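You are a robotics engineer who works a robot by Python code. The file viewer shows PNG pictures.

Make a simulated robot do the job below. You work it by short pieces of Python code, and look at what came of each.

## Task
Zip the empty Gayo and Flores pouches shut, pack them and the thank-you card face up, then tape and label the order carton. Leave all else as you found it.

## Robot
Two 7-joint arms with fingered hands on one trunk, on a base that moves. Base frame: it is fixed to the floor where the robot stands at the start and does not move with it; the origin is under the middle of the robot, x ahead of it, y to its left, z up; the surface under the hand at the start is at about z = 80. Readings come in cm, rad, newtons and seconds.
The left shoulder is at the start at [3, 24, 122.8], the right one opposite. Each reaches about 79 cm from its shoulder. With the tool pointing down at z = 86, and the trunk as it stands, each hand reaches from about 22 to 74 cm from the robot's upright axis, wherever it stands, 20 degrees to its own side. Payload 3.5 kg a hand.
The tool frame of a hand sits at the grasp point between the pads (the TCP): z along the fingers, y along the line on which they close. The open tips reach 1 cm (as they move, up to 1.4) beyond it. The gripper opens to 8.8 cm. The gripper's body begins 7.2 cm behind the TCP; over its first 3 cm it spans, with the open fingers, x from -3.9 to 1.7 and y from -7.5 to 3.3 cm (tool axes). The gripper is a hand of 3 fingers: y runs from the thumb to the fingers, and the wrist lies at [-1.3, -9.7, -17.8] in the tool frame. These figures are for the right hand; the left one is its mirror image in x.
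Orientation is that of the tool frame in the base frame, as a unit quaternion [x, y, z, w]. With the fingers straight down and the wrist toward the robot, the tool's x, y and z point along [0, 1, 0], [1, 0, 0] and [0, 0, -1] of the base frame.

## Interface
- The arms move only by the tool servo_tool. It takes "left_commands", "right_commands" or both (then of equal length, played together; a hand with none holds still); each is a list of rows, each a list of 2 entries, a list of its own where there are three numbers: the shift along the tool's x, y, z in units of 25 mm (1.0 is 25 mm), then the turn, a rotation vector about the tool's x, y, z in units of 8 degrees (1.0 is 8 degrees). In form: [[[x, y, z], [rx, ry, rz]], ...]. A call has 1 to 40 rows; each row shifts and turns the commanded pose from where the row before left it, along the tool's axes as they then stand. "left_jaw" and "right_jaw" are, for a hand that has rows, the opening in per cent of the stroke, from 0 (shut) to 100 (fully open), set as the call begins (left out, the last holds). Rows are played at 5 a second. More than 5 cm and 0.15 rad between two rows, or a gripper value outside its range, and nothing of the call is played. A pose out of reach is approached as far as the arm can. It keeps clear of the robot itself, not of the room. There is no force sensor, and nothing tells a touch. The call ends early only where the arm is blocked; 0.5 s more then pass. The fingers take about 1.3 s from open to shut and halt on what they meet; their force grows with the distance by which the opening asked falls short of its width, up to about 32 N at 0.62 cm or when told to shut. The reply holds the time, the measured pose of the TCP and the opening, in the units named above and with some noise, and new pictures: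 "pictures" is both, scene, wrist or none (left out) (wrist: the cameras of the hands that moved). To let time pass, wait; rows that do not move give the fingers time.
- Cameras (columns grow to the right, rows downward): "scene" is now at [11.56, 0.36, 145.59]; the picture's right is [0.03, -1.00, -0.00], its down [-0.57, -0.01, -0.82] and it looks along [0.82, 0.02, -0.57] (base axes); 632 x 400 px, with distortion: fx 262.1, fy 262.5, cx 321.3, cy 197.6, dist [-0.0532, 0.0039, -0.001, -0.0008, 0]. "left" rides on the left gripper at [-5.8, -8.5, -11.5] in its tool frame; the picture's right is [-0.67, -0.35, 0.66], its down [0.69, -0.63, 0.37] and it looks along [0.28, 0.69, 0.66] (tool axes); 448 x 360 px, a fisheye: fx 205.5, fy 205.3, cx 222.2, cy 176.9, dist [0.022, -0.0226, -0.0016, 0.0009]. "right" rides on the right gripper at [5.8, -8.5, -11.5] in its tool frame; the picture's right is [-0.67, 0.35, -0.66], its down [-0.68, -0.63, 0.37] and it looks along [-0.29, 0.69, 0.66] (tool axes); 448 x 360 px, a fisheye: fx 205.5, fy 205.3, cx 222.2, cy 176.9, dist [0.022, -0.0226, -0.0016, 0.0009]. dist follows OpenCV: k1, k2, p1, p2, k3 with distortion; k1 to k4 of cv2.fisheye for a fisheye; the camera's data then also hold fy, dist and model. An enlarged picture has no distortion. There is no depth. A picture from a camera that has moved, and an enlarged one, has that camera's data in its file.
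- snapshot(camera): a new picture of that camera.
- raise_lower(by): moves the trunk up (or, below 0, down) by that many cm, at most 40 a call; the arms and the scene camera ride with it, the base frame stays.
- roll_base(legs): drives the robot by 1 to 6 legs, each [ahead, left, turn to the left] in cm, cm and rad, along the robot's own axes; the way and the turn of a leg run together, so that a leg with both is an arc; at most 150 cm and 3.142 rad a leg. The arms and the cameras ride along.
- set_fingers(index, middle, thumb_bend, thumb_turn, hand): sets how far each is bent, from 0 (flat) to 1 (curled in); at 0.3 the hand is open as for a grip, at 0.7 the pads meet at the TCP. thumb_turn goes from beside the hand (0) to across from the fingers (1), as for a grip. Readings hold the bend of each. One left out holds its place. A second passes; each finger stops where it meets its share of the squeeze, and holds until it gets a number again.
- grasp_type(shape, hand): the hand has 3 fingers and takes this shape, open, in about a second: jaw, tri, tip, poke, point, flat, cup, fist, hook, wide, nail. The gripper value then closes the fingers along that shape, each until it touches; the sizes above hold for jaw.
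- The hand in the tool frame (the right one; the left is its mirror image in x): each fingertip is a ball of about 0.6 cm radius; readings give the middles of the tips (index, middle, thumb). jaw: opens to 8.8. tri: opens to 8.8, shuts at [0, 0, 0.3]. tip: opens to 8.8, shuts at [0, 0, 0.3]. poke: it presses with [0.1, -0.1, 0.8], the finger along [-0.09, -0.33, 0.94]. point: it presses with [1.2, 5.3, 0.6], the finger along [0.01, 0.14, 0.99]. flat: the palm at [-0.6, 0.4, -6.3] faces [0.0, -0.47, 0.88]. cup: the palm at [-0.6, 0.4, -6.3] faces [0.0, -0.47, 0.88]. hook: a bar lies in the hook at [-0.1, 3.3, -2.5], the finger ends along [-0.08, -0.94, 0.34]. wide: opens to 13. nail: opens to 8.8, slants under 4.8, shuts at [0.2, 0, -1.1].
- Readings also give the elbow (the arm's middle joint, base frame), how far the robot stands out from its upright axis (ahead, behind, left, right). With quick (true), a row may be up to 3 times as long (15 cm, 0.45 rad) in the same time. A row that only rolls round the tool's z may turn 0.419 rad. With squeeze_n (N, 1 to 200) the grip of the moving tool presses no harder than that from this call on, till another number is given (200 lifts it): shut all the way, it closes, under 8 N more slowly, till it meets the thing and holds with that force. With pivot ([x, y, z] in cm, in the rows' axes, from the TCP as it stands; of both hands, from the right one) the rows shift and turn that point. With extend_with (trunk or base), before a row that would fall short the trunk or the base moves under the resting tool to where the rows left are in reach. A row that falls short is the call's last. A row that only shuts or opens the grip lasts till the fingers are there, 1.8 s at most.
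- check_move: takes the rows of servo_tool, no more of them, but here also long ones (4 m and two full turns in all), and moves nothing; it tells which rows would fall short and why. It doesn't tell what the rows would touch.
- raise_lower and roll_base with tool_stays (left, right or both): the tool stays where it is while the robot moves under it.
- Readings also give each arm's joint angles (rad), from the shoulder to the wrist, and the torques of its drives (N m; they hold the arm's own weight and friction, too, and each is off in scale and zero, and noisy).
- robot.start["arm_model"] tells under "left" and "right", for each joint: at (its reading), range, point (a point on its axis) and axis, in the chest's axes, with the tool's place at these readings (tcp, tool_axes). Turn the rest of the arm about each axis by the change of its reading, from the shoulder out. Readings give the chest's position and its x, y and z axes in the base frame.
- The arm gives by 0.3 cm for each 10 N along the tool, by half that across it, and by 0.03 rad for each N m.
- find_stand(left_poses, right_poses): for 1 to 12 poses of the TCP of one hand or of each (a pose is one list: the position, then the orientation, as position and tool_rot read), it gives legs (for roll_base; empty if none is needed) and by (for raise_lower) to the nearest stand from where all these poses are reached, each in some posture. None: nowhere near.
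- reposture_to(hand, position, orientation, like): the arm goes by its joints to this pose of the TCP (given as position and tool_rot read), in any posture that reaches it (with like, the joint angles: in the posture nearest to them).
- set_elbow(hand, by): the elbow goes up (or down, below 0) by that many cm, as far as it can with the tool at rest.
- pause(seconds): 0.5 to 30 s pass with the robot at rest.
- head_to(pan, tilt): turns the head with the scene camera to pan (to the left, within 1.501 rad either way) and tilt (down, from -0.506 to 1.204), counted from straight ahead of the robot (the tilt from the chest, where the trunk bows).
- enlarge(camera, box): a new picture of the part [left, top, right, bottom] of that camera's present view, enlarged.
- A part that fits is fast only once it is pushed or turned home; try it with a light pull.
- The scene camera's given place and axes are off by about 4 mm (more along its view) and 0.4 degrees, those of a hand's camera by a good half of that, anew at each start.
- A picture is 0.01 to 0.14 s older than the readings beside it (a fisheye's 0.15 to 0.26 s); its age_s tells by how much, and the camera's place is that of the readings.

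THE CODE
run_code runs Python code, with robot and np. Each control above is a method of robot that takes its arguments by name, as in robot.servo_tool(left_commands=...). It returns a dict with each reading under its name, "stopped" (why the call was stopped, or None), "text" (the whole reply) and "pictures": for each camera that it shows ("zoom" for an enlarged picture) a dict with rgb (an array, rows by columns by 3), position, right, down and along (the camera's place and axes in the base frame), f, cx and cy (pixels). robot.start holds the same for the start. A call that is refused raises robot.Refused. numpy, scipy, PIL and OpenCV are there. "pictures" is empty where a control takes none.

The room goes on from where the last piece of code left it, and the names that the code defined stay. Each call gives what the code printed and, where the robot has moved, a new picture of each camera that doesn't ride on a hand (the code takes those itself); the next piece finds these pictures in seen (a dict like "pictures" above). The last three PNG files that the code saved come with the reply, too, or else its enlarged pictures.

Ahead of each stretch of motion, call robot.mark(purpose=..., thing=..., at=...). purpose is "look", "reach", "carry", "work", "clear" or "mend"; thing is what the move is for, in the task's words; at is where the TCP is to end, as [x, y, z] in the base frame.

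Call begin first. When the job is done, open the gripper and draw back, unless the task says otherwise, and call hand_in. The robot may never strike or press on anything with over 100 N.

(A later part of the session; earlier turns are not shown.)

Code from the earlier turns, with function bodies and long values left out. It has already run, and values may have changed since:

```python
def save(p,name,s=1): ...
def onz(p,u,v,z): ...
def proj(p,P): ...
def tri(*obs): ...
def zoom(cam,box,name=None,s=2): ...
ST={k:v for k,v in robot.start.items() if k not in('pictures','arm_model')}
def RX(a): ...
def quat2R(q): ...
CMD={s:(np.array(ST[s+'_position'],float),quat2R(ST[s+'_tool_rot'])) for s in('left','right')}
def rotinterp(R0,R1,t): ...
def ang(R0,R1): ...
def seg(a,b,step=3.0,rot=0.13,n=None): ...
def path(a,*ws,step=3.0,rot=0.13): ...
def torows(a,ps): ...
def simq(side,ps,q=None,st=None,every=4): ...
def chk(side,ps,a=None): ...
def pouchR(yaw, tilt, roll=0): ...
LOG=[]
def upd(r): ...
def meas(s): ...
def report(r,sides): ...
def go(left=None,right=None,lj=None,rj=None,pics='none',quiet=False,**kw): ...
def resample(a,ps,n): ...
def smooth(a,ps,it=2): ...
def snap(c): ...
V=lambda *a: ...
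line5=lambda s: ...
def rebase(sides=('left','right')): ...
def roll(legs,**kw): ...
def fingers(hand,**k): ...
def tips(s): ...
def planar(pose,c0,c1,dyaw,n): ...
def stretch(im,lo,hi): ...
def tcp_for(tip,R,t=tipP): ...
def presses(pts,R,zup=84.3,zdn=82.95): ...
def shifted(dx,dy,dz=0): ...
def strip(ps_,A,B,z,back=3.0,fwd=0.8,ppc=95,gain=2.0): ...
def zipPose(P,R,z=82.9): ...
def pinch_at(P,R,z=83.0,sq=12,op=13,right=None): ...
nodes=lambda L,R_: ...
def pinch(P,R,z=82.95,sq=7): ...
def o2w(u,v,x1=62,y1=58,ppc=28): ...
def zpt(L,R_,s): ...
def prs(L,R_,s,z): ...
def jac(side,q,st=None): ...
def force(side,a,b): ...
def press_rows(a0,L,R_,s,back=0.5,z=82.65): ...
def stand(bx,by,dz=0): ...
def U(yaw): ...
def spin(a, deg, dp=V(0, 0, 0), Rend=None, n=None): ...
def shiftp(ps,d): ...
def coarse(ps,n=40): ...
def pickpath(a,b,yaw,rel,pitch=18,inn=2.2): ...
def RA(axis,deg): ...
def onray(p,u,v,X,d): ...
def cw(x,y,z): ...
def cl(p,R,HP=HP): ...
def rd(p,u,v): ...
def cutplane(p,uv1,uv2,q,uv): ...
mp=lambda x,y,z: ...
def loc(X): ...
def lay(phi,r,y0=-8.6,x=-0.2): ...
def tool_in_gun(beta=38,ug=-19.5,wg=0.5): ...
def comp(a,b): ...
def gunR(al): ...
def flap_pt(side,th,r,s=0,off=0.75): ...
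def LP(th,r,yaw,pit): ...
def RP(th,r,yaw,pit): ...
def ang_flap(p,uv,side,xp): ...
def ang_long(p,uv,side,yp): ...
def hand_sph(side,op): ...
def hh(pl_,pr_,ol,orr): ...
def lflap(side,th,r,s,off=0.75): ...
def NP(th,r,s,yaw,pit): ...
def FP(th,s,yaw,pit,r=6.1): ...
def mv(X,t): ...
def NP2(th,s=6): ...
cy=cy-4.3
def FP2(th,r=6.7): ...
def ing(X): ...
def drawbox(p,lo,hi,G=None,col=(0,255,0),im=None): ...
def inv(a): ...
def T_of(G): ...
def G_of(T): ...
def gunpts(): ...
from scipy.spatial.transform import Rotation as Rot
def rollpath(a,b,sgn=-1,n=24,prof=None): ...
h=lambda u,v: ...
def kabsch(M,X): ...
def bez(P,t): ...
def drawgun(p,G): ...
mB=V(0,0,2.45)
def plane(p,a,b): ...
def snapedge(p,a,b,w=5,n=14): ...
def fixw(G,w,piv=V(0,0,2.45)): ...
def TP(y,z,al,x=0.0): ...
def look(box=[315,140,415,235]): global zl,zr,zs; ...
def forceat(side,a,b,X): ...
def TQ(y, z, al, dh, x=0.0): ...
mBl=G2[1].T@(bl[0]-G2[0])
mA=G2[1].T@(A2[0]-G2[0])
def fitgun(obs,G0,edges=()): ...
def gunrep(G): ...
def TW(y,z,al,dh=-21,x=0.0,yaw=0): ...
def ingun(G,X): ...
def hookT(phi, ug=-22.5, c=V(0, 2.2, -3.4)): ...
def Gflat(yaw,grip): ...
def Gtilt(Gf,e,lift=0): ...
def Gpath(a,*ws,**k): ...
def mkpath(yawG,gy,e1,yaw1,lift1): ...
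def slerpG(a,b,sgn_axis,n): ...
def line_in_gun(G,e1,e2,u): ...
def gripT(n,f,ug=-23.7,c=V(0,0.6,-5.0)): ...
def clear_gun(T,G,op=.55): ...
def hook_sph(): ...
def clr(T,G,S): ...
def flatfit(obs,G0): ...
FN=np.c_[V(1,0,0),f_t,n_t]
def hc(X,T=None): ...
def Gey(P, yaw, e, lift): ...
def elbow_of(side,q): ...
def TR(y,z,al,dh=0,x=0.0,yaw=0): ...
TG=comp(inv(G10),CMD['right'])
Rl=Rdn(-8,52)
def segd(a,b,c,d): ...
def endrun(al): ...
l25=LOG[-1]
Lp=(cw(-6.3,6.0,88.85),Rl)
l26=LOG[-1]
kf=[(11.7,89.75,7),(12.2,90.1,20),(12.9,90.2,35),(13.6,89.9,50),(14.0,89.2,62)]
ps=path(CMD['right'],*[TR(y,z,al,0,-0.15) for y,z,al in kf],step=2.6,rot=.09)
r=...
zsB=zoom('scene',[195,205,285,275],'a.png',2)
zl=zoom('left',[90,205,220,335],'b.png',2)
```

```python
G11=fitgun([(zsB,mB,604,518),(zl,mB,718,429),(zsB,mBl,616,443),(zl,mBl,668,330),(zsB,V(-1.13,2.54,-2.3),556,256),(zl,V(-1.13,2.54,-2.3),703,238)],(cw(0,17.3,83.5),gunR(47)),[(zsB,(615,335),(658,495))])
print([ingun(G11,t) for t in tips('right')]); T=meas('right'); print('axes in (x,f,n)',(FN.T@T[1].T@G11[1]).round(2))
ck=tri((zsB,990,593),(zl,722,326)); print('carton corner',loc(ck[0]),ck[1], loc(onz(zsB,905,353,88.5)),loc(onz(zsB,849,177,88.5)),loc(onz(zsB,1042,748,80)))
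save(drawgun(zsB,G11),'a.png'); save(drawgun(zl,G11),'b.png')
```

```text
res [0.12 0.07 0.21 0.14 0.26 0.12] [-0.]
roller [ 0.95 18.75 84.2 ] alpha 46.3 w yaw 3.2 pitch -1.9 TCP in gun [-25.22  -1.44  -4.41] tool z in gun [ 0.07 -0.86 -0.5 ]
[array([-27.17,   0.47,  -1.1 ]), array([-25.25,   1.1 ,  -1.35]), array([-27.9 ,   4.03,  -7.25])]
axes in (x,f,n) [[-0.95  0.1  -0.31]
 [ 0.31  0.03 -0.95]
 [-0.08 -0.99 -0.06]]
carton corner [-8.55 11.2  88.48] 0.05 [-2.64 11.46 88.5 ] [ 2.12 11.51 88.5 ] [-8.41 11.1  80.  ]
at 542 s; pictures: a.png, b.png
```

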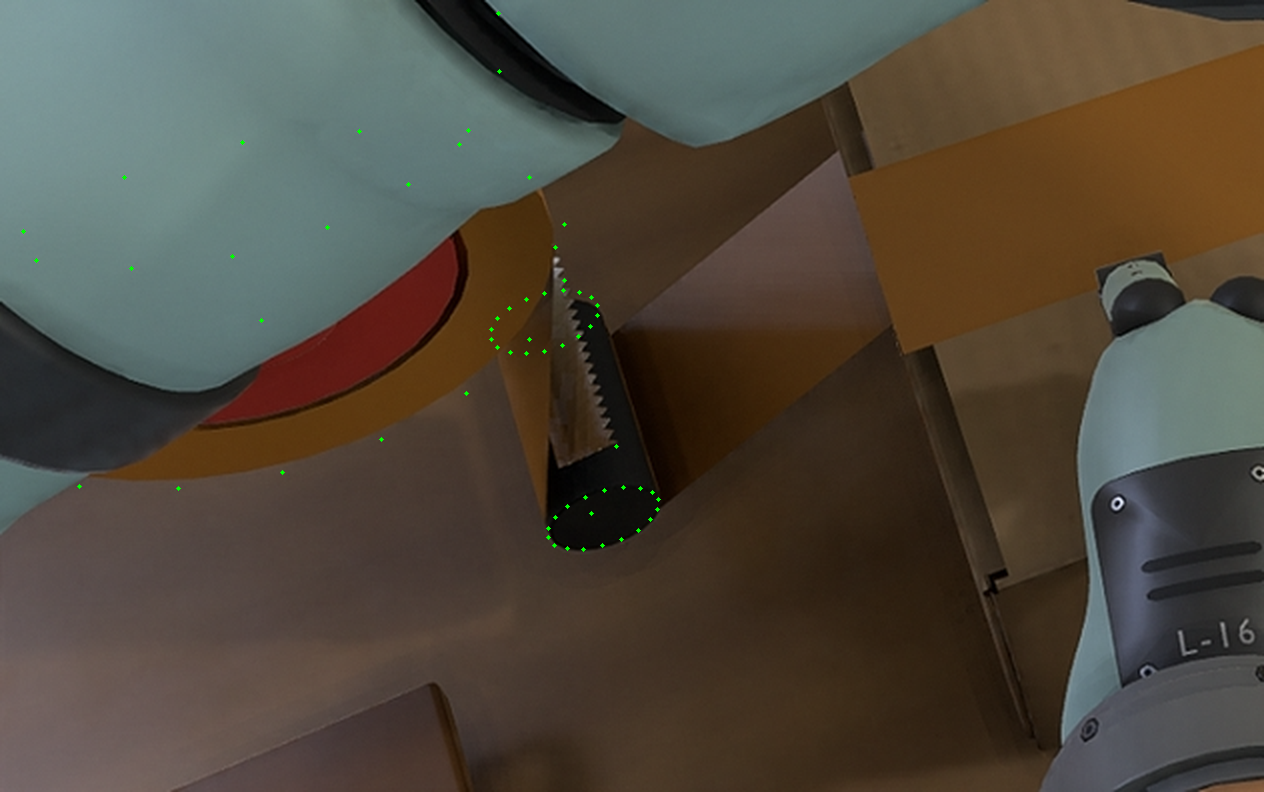

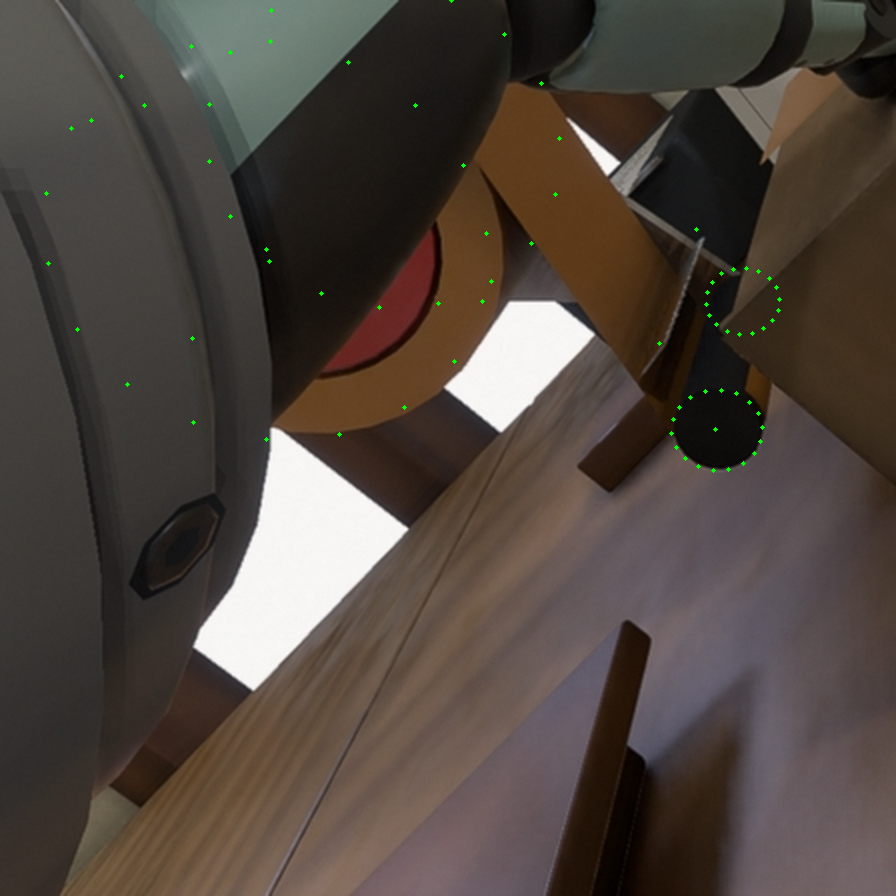

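```python
G11c=(G11[0],RA(-U(cy),1.2)@G11[1]); gunrep(G11c); TGold=TG; TG=comp(inv(G11c),CMD['right'])
for al in(56,62,68,74):
    print(al); chk('right',[TR(16,86,52,0,0),TR(13.5,87.2,al,0,-.25),TR(12.0,87.2,al,0,-.25),TR(12.0,85,al,0,-.25),TR(12.0,82.8,al,0,-.25)])
```

```text
roller [ 0.95 18.75 84.2 ] alpha 47.5 w yaw 3.2 pitch -1.8 TCP in gun [-25.24  -0.91  -4.41] tool z in gun [ 0.05 -0.86 -0.5 ]
56
every row is in reach
right fingertips at the last pose, as now bent (base frame): [[60.7, 36.8, 98.9], [60.9, 34.9, 98.3], [66.8, 35.5, 102.3]]
62
right hand would fall short: row 2, 3, 4, 5 (row 2: the arm would meet the robot's body; short by 1.3 cm and 0.087 rad; another posture of the arm reaches the last pose; with extend_with the robot looks for a place from which the rows are in reach)
right fingertips at the last pose, as now bent (base frame): [[60.7, 38.3, 96.5], [60.9, 36.4, 96.1], [66.8, 37.4, 100.0]]
68
right hand would fall short: row 2, 3, 4, 5 (row 2: the arm would meet the robot's body; short by 3.8 cm and 0.209 rad; the last pose is in reach with the trunk moved by -5.0 cm; with extend_with the robot looks for a place from which the rows are in reach)
right fingertips at the last pose, as now bent (base frame): [[60.7, 39.6, 93.9], [60.9, 37.7, 93.7], [66.8, 39.1, 97.5]]
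74
right hand would fall short: row 2, 3, 4, 5 (row 2: the arm would meet the robot's body; short by 6.3 cm and 0.314 rad; the last pose is in reach with the trunk moved by -10.0 cm; with extend_with the robot looks for a place from which the rows are in reach)
right fingertips at the last pose, as now bent (base frame): [[60.7, 40.7, 91.3], [60.9, 38.7, 91.3], [66.8, 40.5, 94.9]]
at 544 s; pictures: scene
```

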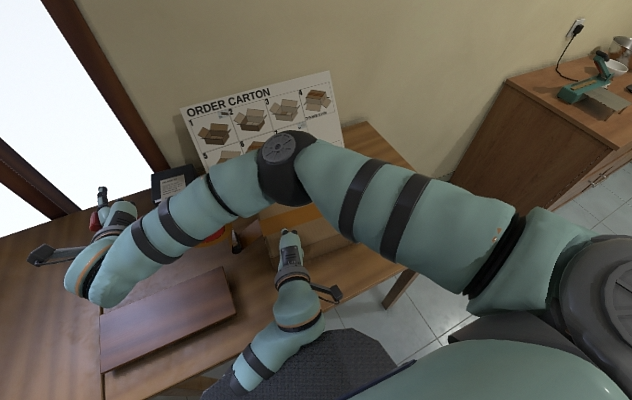

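```python
ps=smooth(CMD['right'],path(CMD['right'],(*TR(15.5,86.4,53,0,0.2),1.2),(*TR(13.3,87.2,56,0,-.25),0.8),rot=.06),1)
r=go(right=ps,quiet=True); r=go(right=[TR(13.0,87.2,56,0,-.25)],quiet=True); la=LOG[-1]
for yc in(12.5,12.0,11.5):
    r=go(right=[TR(yc,87.2,56,0,-.25)],quiet=True); f=forceat('right',la,LOG[-1],cw(0,11.3,87)); T=meas('right'); print(yc,f[0],f[1],T[0]-CMD['right'][0],np.degrees(Rot.from_matrix(T[1]@CMD['right'][1].T).as_rotvec()),force('left',la,LOG[-1]))
    if f[0][1]>4.0: break
print(ST['right_fingertips'])
zsB=zoom('scene',[215,195,305,265],'a.png',2); zl=zoom('left',[110,190,240,320],'b.png',2)
```

```text
12.5 [-0.34 -0.48 -0.07] [ 0.19 -0.38 -0.02 -0.44 -0.07 -0.08 -0.01] [ 0.23 -0.08 -0.13] [-0.4  -0.16 -0.41] [-0.04  0.23  0.09]
12.0 [-0.11  0.33 -0.08] [ 0.1  -0.05 -0.23 -0.48  0.18 -0.09 -0.06] [ 0.15  0.01 -0.24] [-0.3  -0.25 -0.51] [-0.13 -0.14 -0.09]
11.5 [ 0.25  1.3  -0.62] [ 0.16  0.48 -0.51 -0.08  0.23 -0.23 -0.18] [ 0.24  0.01 -0.16] [-0.05 -0.08 -0.67] [-1.17  0.33  0.44]
[[0.96, -2.34, -3.34], [-0.72, -1.32, -3.59], [3.95, 4.18, -3.45]]
at 551 s; pictures: scene, a.png, b.png
```

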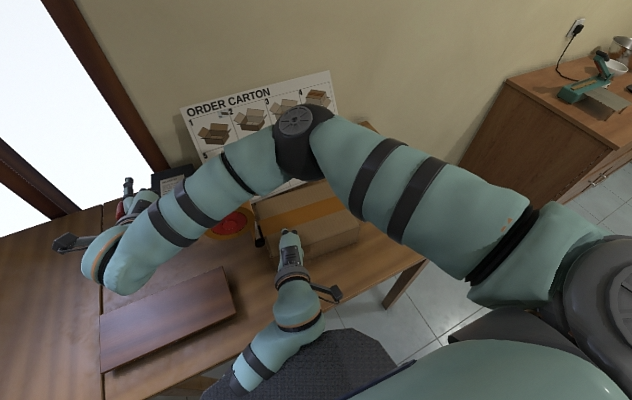

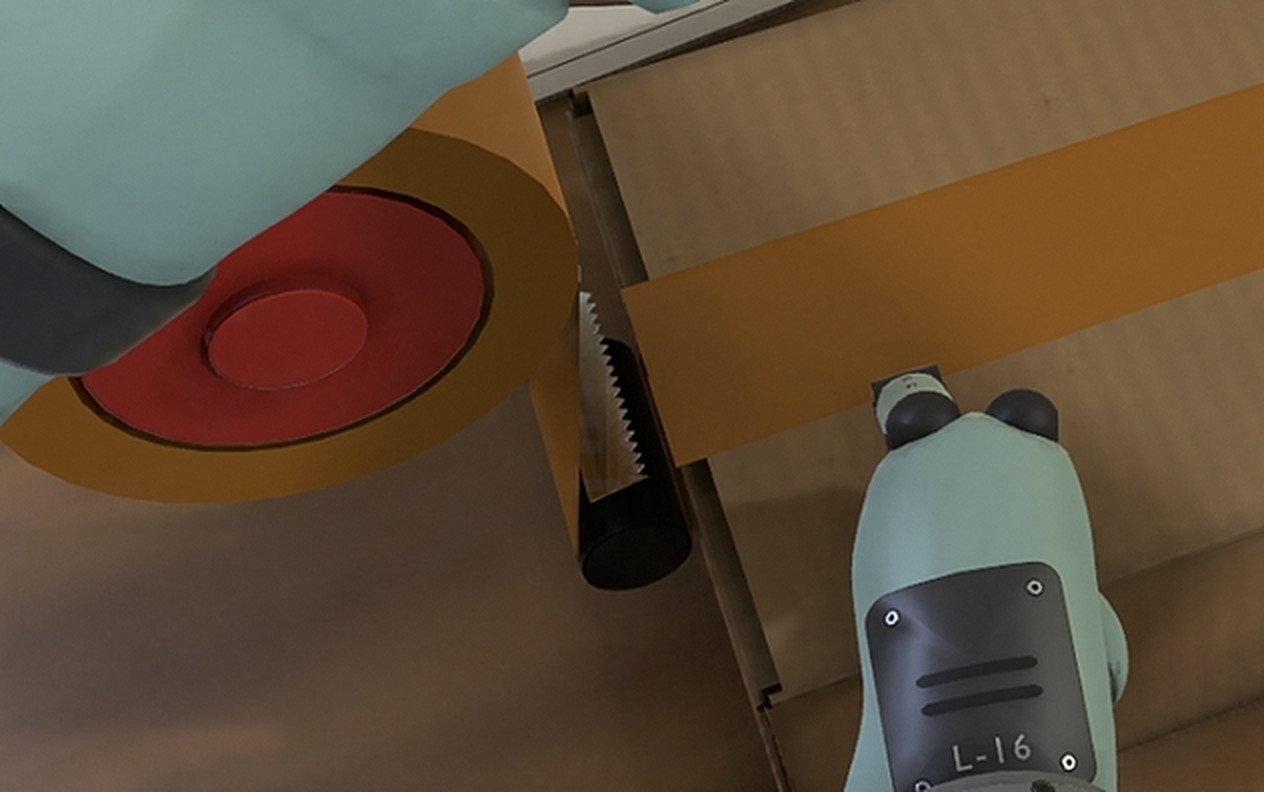

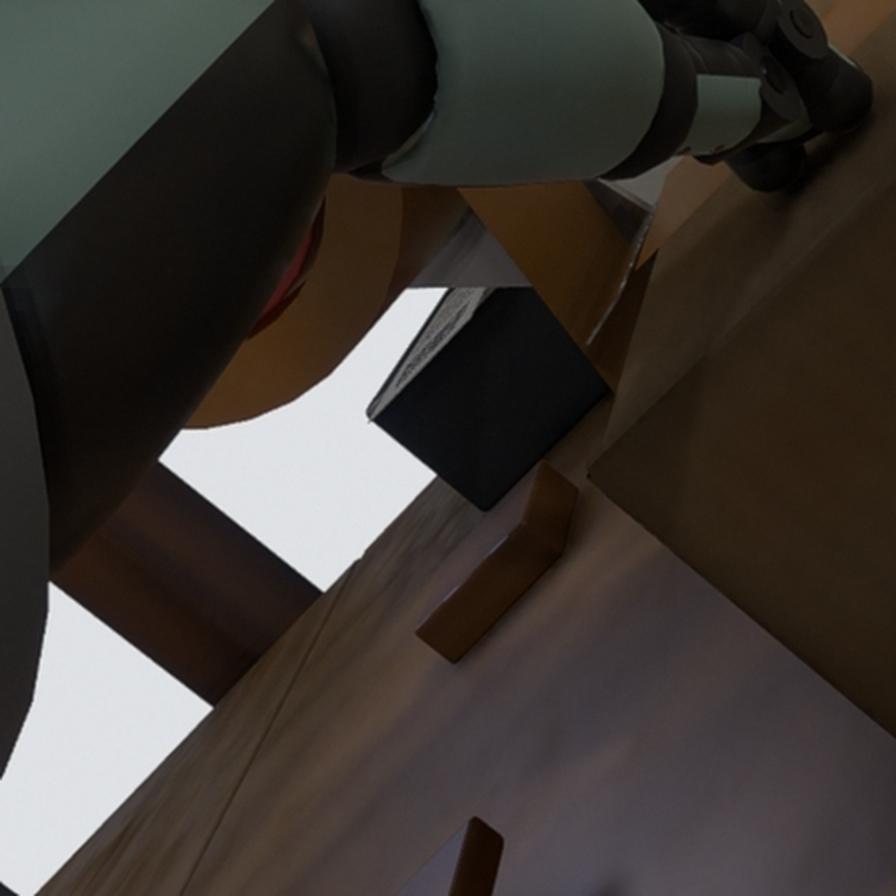

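```python
G12=fitgun([(zsB,mB,637,556),(zsB,mBl,647,478),(zsB,V(-1.13,2.54,-2.3),587,292),(zsB,mA,287,339),(zl,V(-1.13,2.54,-2.3),652,213)],(cw(0,12.6,85.3),gunR(50)),[]); print([ingun(G12,t) for t in tips('right')])
for yc,zc in((11.0,87.7),(10.5,88.2),(10.0,88.6)):
    r=go(right=[TR(yc,zc,56,0,-.25)],quiet=True); f=forceat('right',la,LOG[-1],cw(0,11.3,86)); T=meas('right'); print(yc,f[0],f[1],T[0]-CMD['right'][0],np.degrees(Rot.from_matrix(T[1]@CMD['right'][1].T).as_rotvec()),force('left',la,LOG[-1]),ST['right_fingertips'])
    if f[0][1]>4.0: break
zsB=zoom('scene',[215,195,305,265],'a.png',2); zr=zoom('right',[180,110,360,300],'c.png',2)
```

```text
res [0.02 0.23 0.35 0.06 0.25] []
roller [-0.39 12.94 85.71] alpha 52.2 w yaw 2.3 pitch 2.4 TCP in gun [-24.94  -0.21  -4.74] tool z in gun [ 0.12 -0.83 -0.55]
[array([-26.95,   1.3 ,  -1.38]), array([-25.09,   1.96,  -1.51]), array([-27.87,   5.25,  -7.3 ])]
11.0 [ 0.31  1.91 -0.28] [-0.19  0.63 -0.56 -0.44  0.45 -0.35 -0.27] [ 0.12  0.05 -0.11] [ 0.01 -0.17 -0.68] [-1.45  0.12  0.48] [[0.96, -2.34, -3.34], [-0.72, -1.32, -3.59], [3.95, 4.18, -3.45]]
10.5 [ 0.69  2.6  -1.24] [ 0.19  1.02 -0.97  0.18  0.39 -0.52 -0.29] [ 0.09 -0.08 -0.12] [ 0.11 -0.16 -0.58] [-3.51  1.84  1.42] [[1.0, -2.14, -3.36], [-0.61, -1.41, -3.54], [3.92, 4.25, -3.62]]
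10.0 [ 0.27  3.11 -0.8 ] [ 0.04  1.31 -1.08 -0.33  0.57 -0.46 -0.47] [ 0.07  0.15 -0.17] [ 0.29 -0.19 -0.64] [-1.51  0.06  0.5 ] [[1.05, -2.23, -3.2], [-0.65, -1.41, -3.48], [3.92, 4.25, -3.62]]
at 555 s; pictures: scene, a.png, c.png
```

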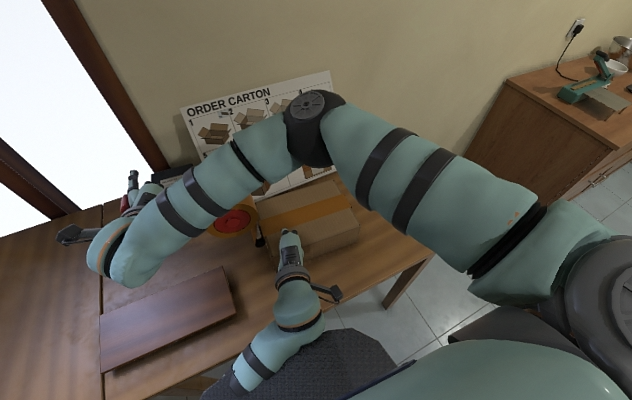

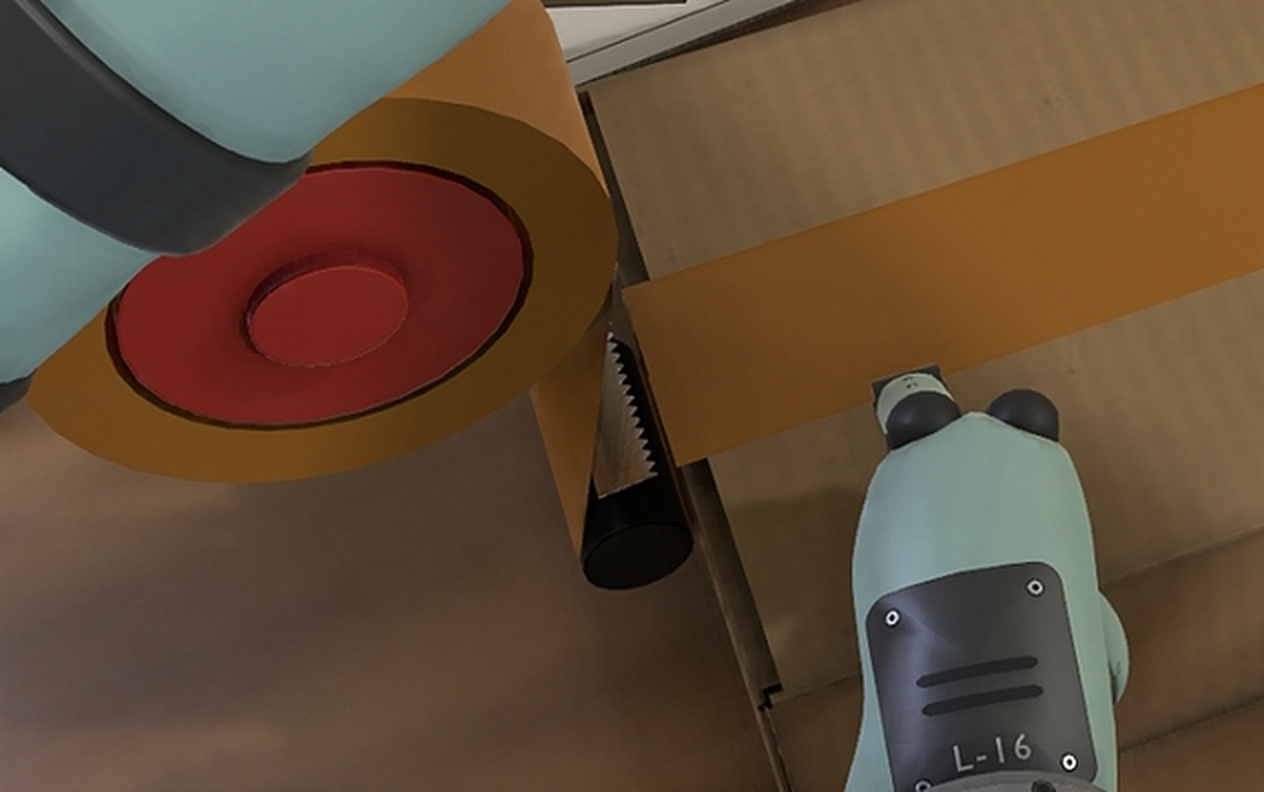

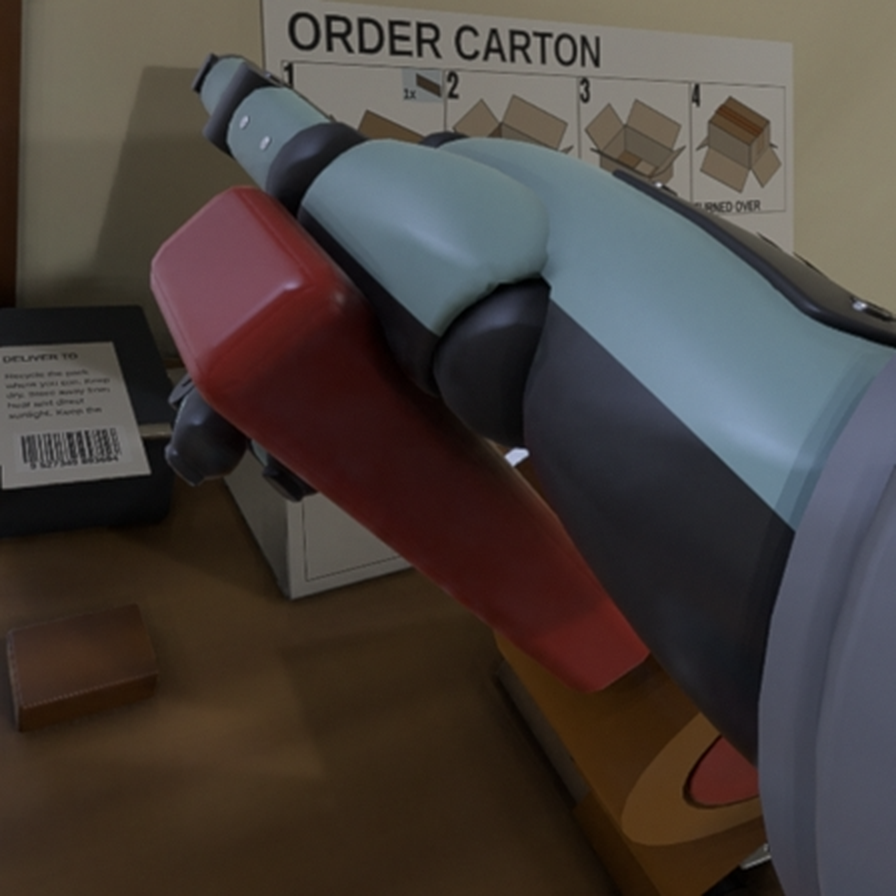

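```python
for al in(60,58,56):
    up=path(CMD['right'],(*TR(9.7,90.6,al,0,-.25),.4),rot=.015); dn=path(up[-1],(*TR(9.6,86.2,al,0,-.25),.4))
    r=chk('right',up+dn)
    if 'every row' in r['text']: break
print(al,len(up),len(dn))
r=go(right=up); f=forceat('right',la,LOG[-1],cw(0,11.3,87)); print(f[0],f[1],ST['right_fingertips'])
zsA=zoom('scene',[235,205,295,255],'a.png',2); zl=zoom('left',[110,190,240,320],'b.png',2)
```

```text
every row is in reach
right fingertips at the last pose, as now bent (base frame): [[60.9, 35.4, 100.6], [60.9, 33.6, 100.0], [66.7, 34.1, 104.2]]
60 5 12
t 558.8 stopped: None
  right [ 63.93  35.05 102.47] err [ 0.14  0.09 -0.18] rot [ 0.53 -0.16 -0.56] w 5.61 q [ 1.75  0.02 -1.68  1.41  1.16 -1.81 -3.  ]
[ 0.42  1.69 -2.07] [ 0.57  0.72 -0.46 -0.34  0.25 -0.68 -0.49] [[1.05, -2.23, -3.2], [-0.65, -1.41, -3.48], [3.79, 4.32, -3.64]]
at 559 s; pictures: scene, a.png, b.png
```

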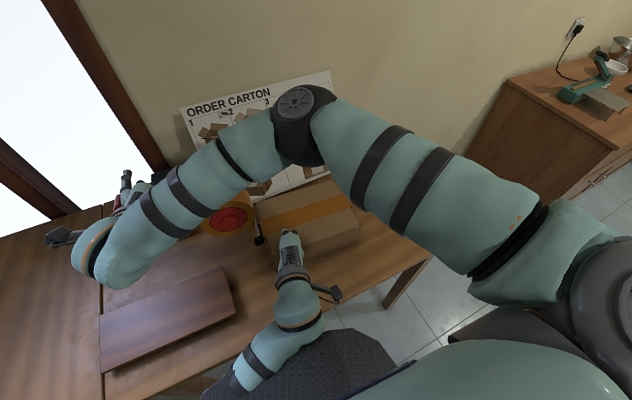

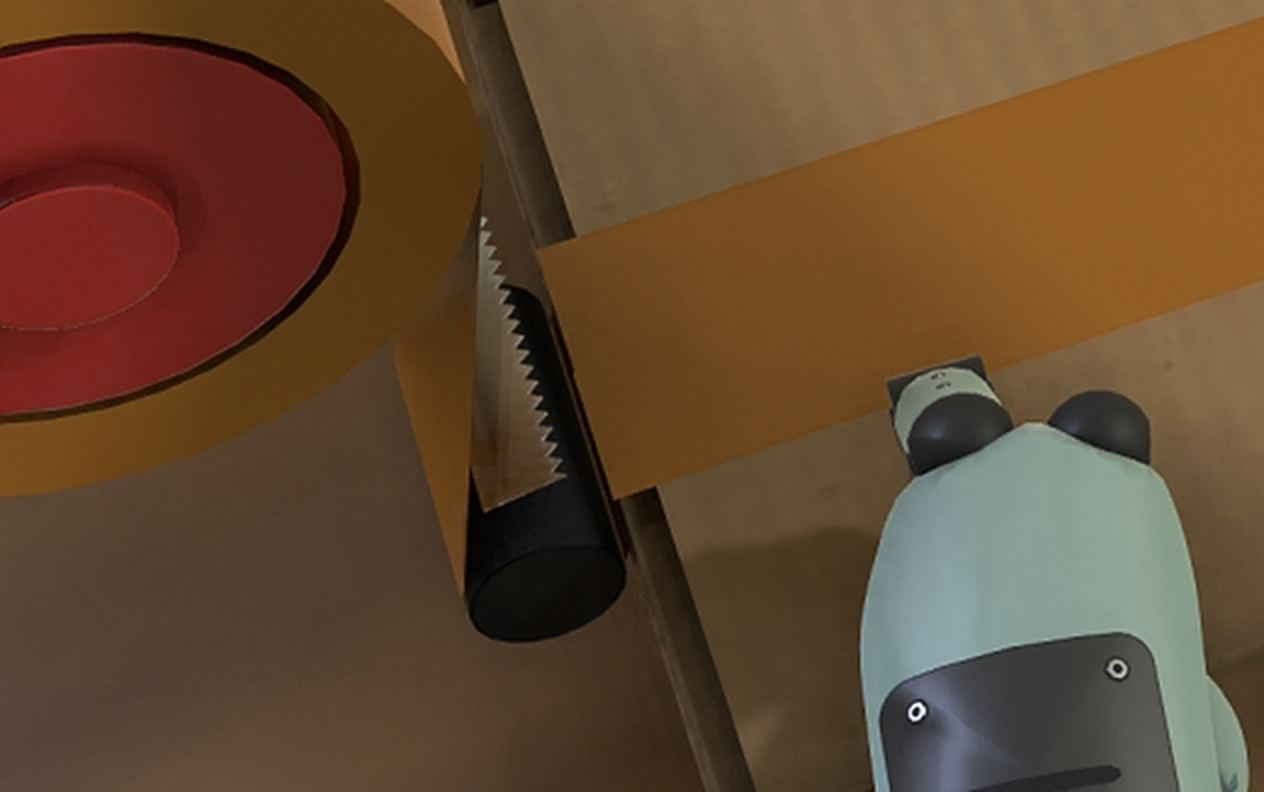

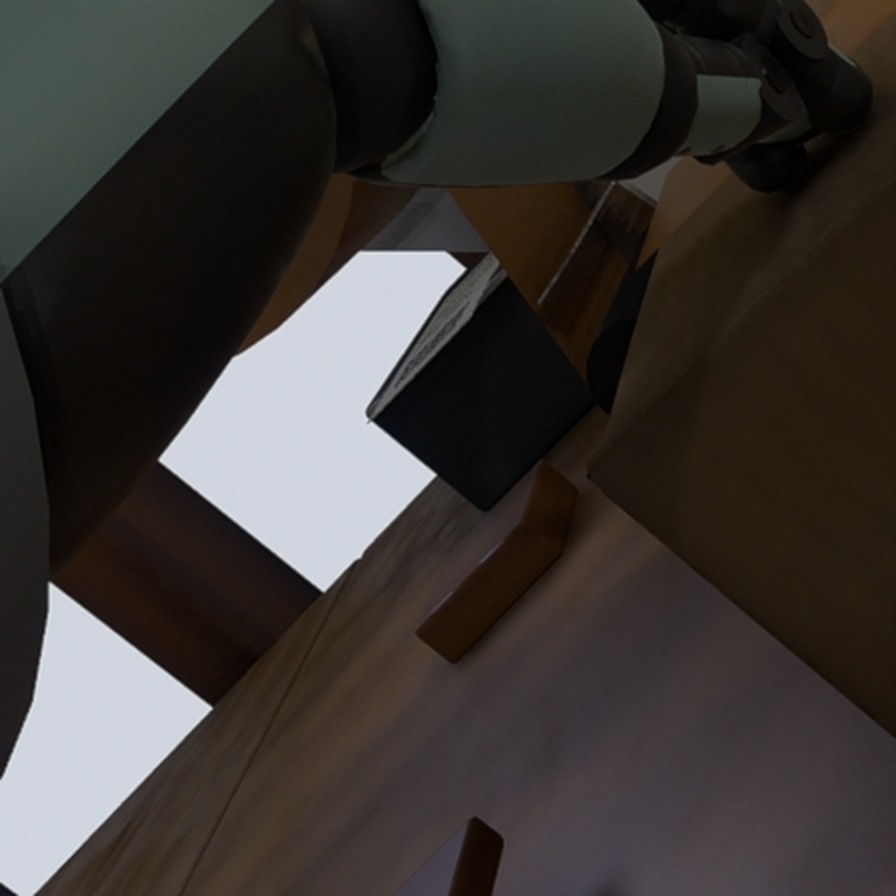

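```python
Bq=tri((zsA,547,594),(zl,634,366)); print(loc(Bq[0]),Bq[1]); zq=loc(Bq[0])[2]
extra=float(np.clip(87.5-zq,0,1.2)); top=90.6+extra
ps=(path(CMD['right'],(*TR(9.55,top,60,0,-.25),.35)) if extra>0.15 else [])
ps+=path(ps[-1] if ps else CMD['right'],(*TR(9.4,top-2.4,60,0,-.25),.4))
r=go(right=ps); f=forceat('right',la,LOG[-1],cw(0,11.3,85)); print(top,f[0],f[1],ST['right_fingertips'])
zsA=zoom('scene',[235,205,295,255],'a.png',2)
```

```text
[-3.19 12.82 87.4 ] 0.01
t 563.0 stopped: None
  right [ 63.88  34.69 100.27] err [ 0.08  0.03 -0.08] rot [ 0.36  0.01 -0.74] w 5.62 q [ 1.72  0.01 -1.72  1.39  1.13 -1.79 -2.98]
90.69999999999999 [-0.38  5.67  1.12] [-1.01  2.47 -1.93 -0.35  0.78 -0.69 -0.52] [[1.05, -2.23, -3.2], [-0.7, -1.38, -3.21], [3.79, 4.32, -3.64]]
at 563 s; pictures: scene, a.png
```

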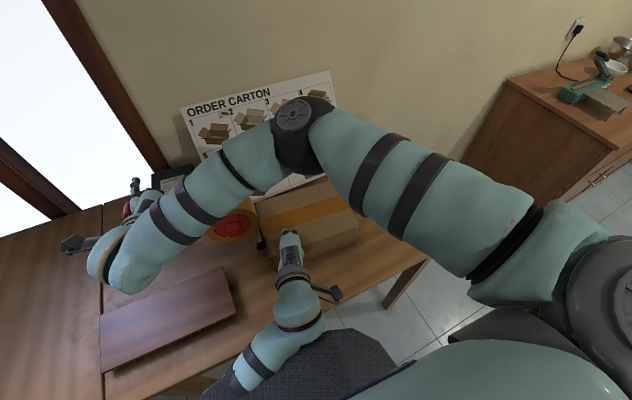

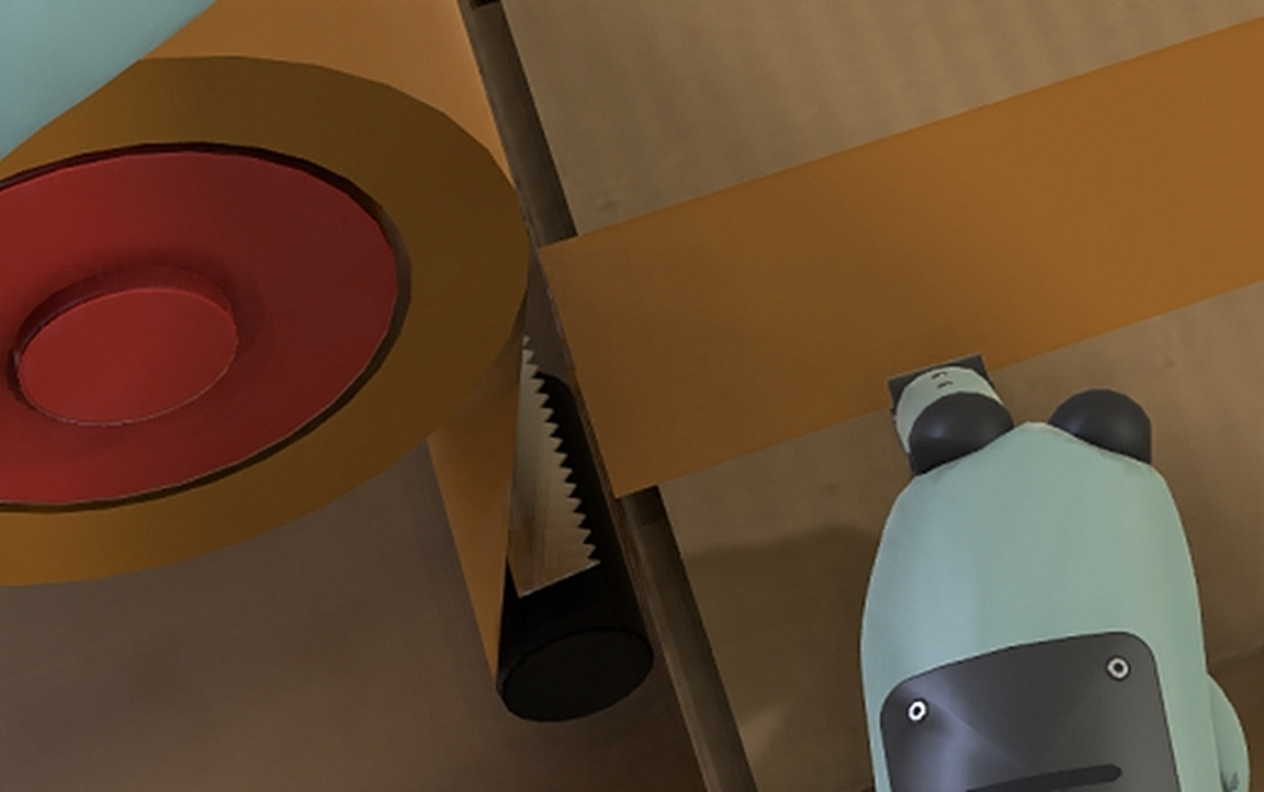

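```python
zsA=zoom('scene',[252,220,278,250],'a.png',2)
im=zsA['rgb'].astype(np.float32); save(np.clip((im-20)*2.2,0,255).astype(np.uint8),'b.png')
```

```text
at 565 s; pictures: a.png, b.png
```

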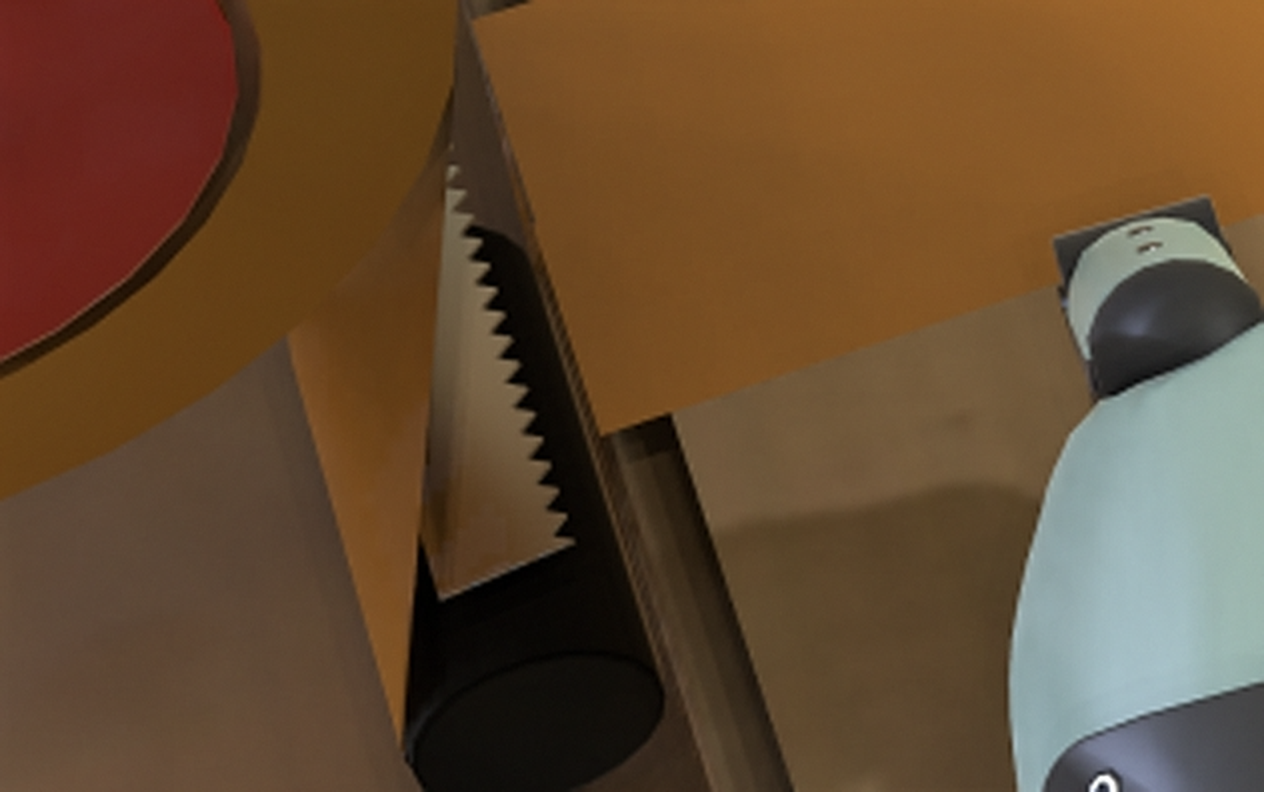

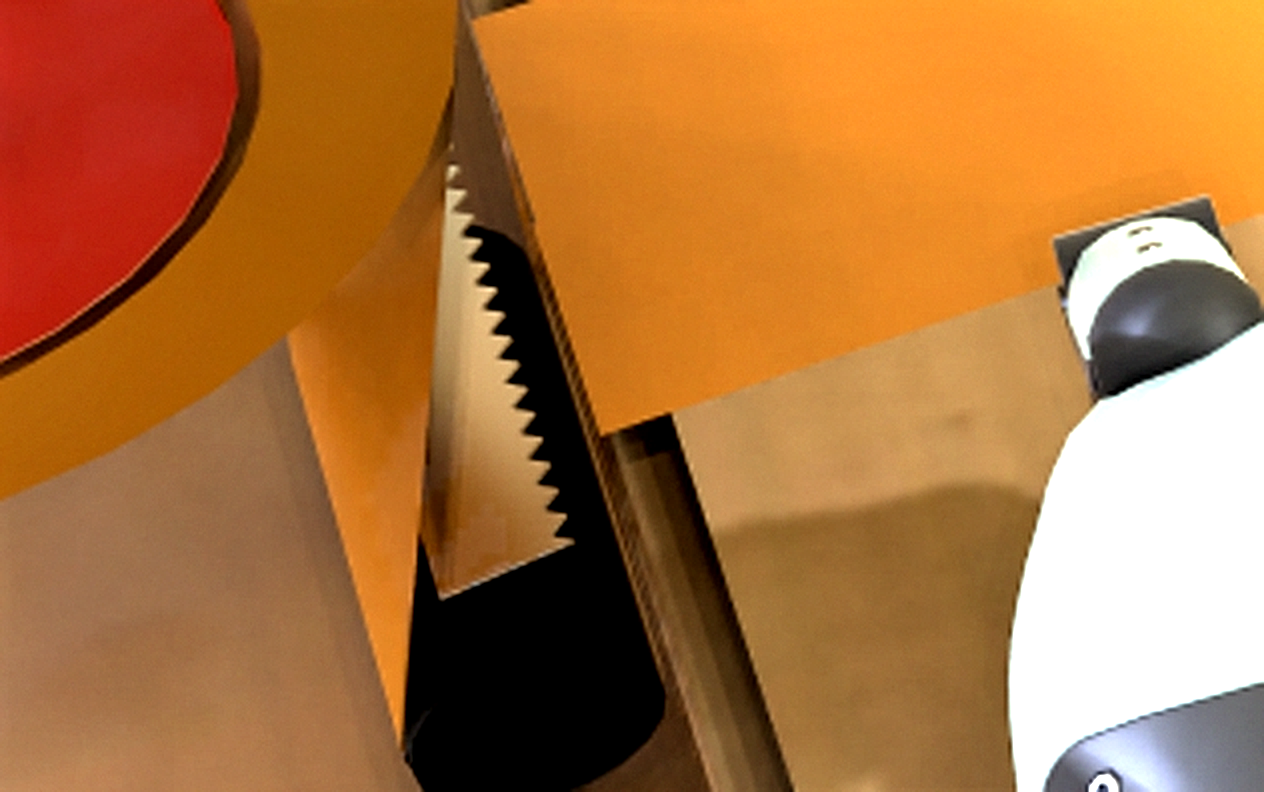

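```python
ps=path(CMD['right'],(*TR(9.3,86.2,60,0,-.1),.36))
r=go(right=ps); f=forceat('right',la,LOG[-1],cw(0,11.3,83)); print(f[0],f[1],ST['right_fingertips'])
zsA=zoom('scene',[235,205,295,265],'a.png',2)
robot.mark(purpose='look',thing='order carton (tape on the left end wall)',at=[float(x) for x in CMD['right'][0]])
r=robot.head_to(pan=0.45,tilt=0.85); upd(r); p_=r['pictures']['scene']; print(p_['position']); uv=proj(p_,np.array([cw(0,11.4,85)]))[0]; print(uv)
zsB=zoom('scene',[uv[0]-28,uv[1]-28,uv[0]+28,uv[1]+28],'b.png',2)
```

```text
t 568.6 stopped: None
  right [64.16 34.68 98.24] err [ 0.21  0.12 -0.01] rot [ 0.45  0.07 -0.7 ] w 5.62 q [ 1.68 -0.02 -1.75  1.35  1.09 -1.76 -2.98]
[-0.49  5.51  1.47] [-0.88  1.88 -2.46 -0.54  0.77 -0.67 -0.5 ] [[1.05, -2.23, -3.2], [-0.7, -1.38, -3.21], [3.79, 4.32, -3.64]]
[ 23.95  20.77 143.06]
[415.42 247.45]
at 571 s; pictures: scene, a.png, b.png
```

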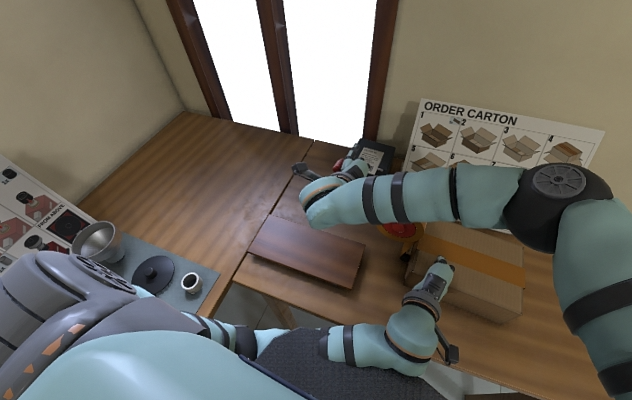

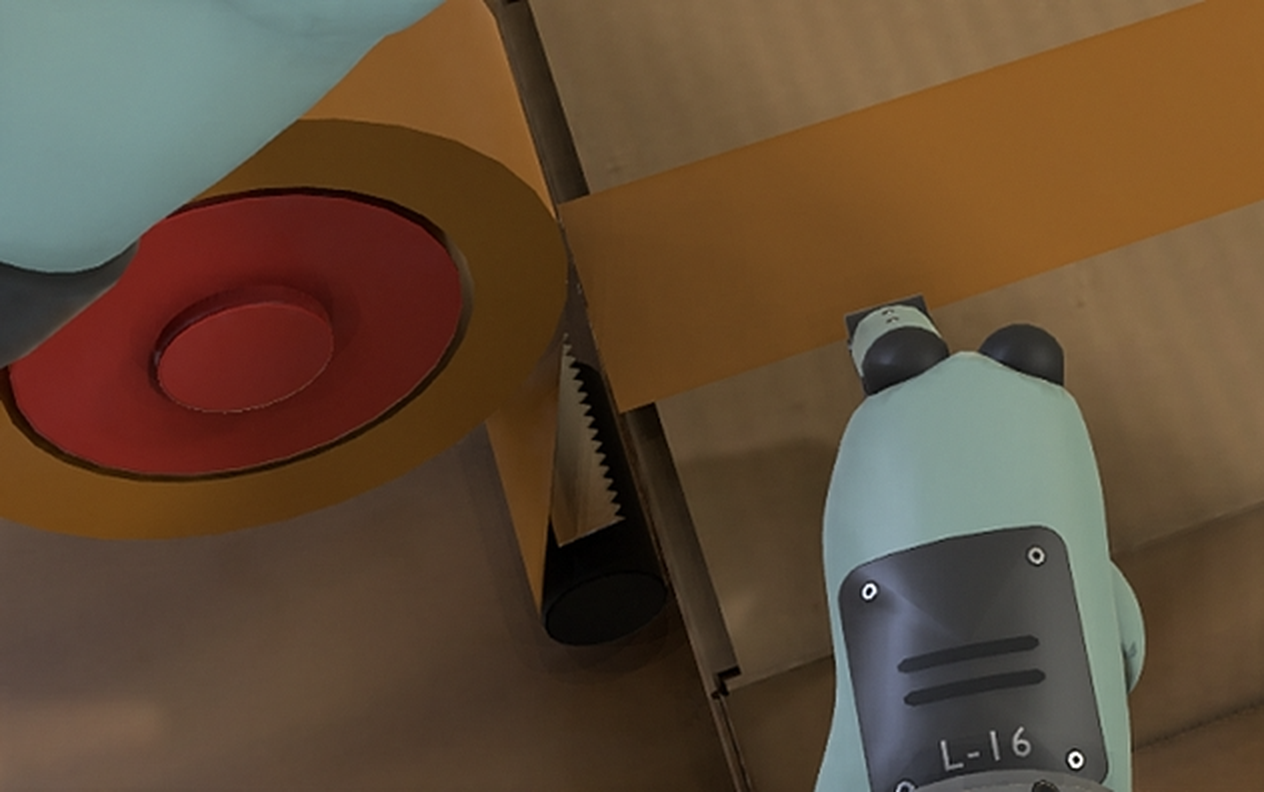

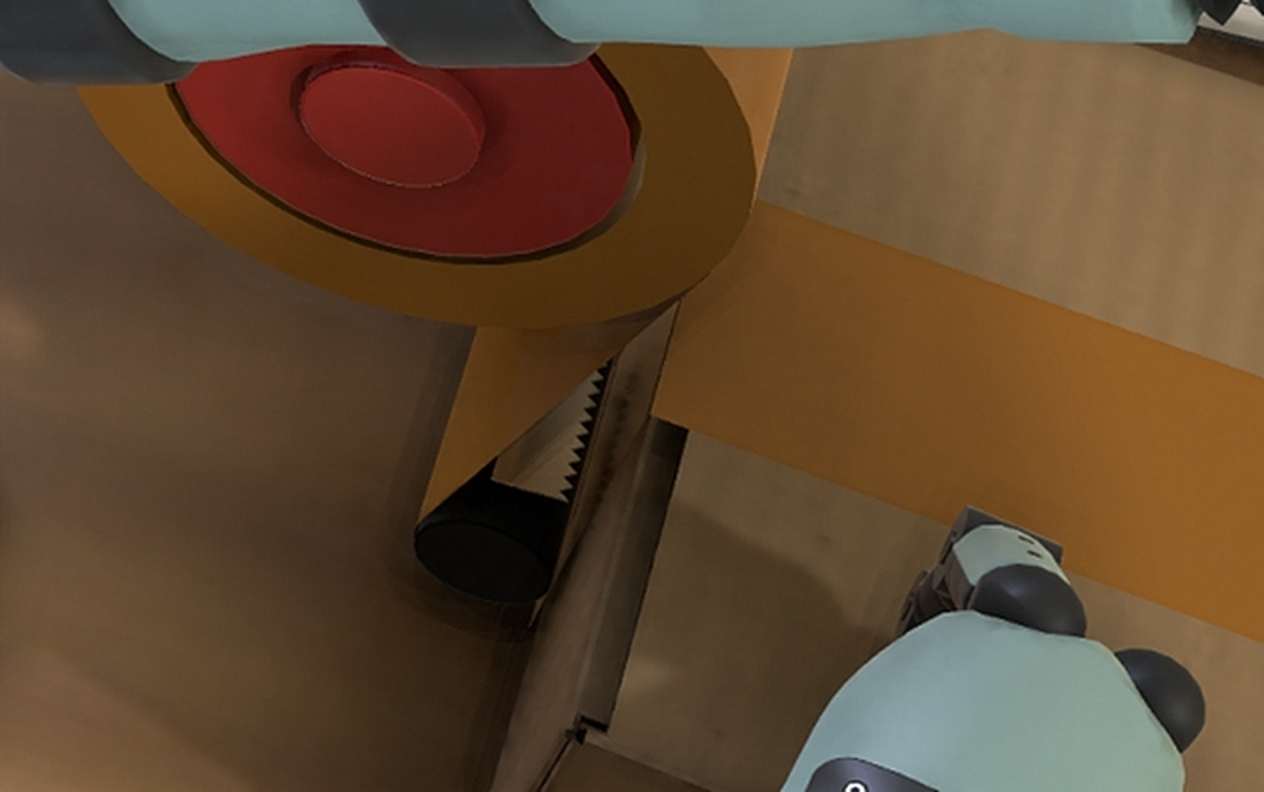

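```python
Bq=tri((zsA,606,611),(zsB,483,562)); print(loc(Bq[0]),Bq[1])
def about(T,P,deg,dp=V(0,0,0)): Q=RA(-U(cy),deg); return P+Q@(T[0]-P)+dp,Q@T[1]
Pr=cw(0,12.6,82.8); a=CMD['right']; ps=[about(a,Pr,-2.0*k) for k in range(1,8)]
robot.mark(purpose='work',thing='order carton (cut the tape with the blade)',at=[float(x) for x in ps[-1][0]])
r=go(right=ps); f=forceat('right',la,LOG[-1],cw(0,11.3,85)); print(f[0],ST['right_fingertips'])
zsB=zoom('scene',[uv[0]-28,uv[1]-28,uv[0]+28,uv[1]+28],'b.png',2)
```

```text
[-2.8  12.77 82.26] 0.16
t 572.4 stopped: None
  right [ 63.99  30.33 102.27] err [ 0.03  0.07 -0.13] rot [-0.12  0.11 -0.67] w 5.61 q [ 1.69  0.23 -1.71  1.68  0.98 -1.75 -2.76]
[0.46 6.26 2.44] [[1.05, -2.23, -3.2], [-0.7, -1.38, -3.21], [3.86, 4.3, -3.6]]
at 573 s; pictures: scene, b.png
```

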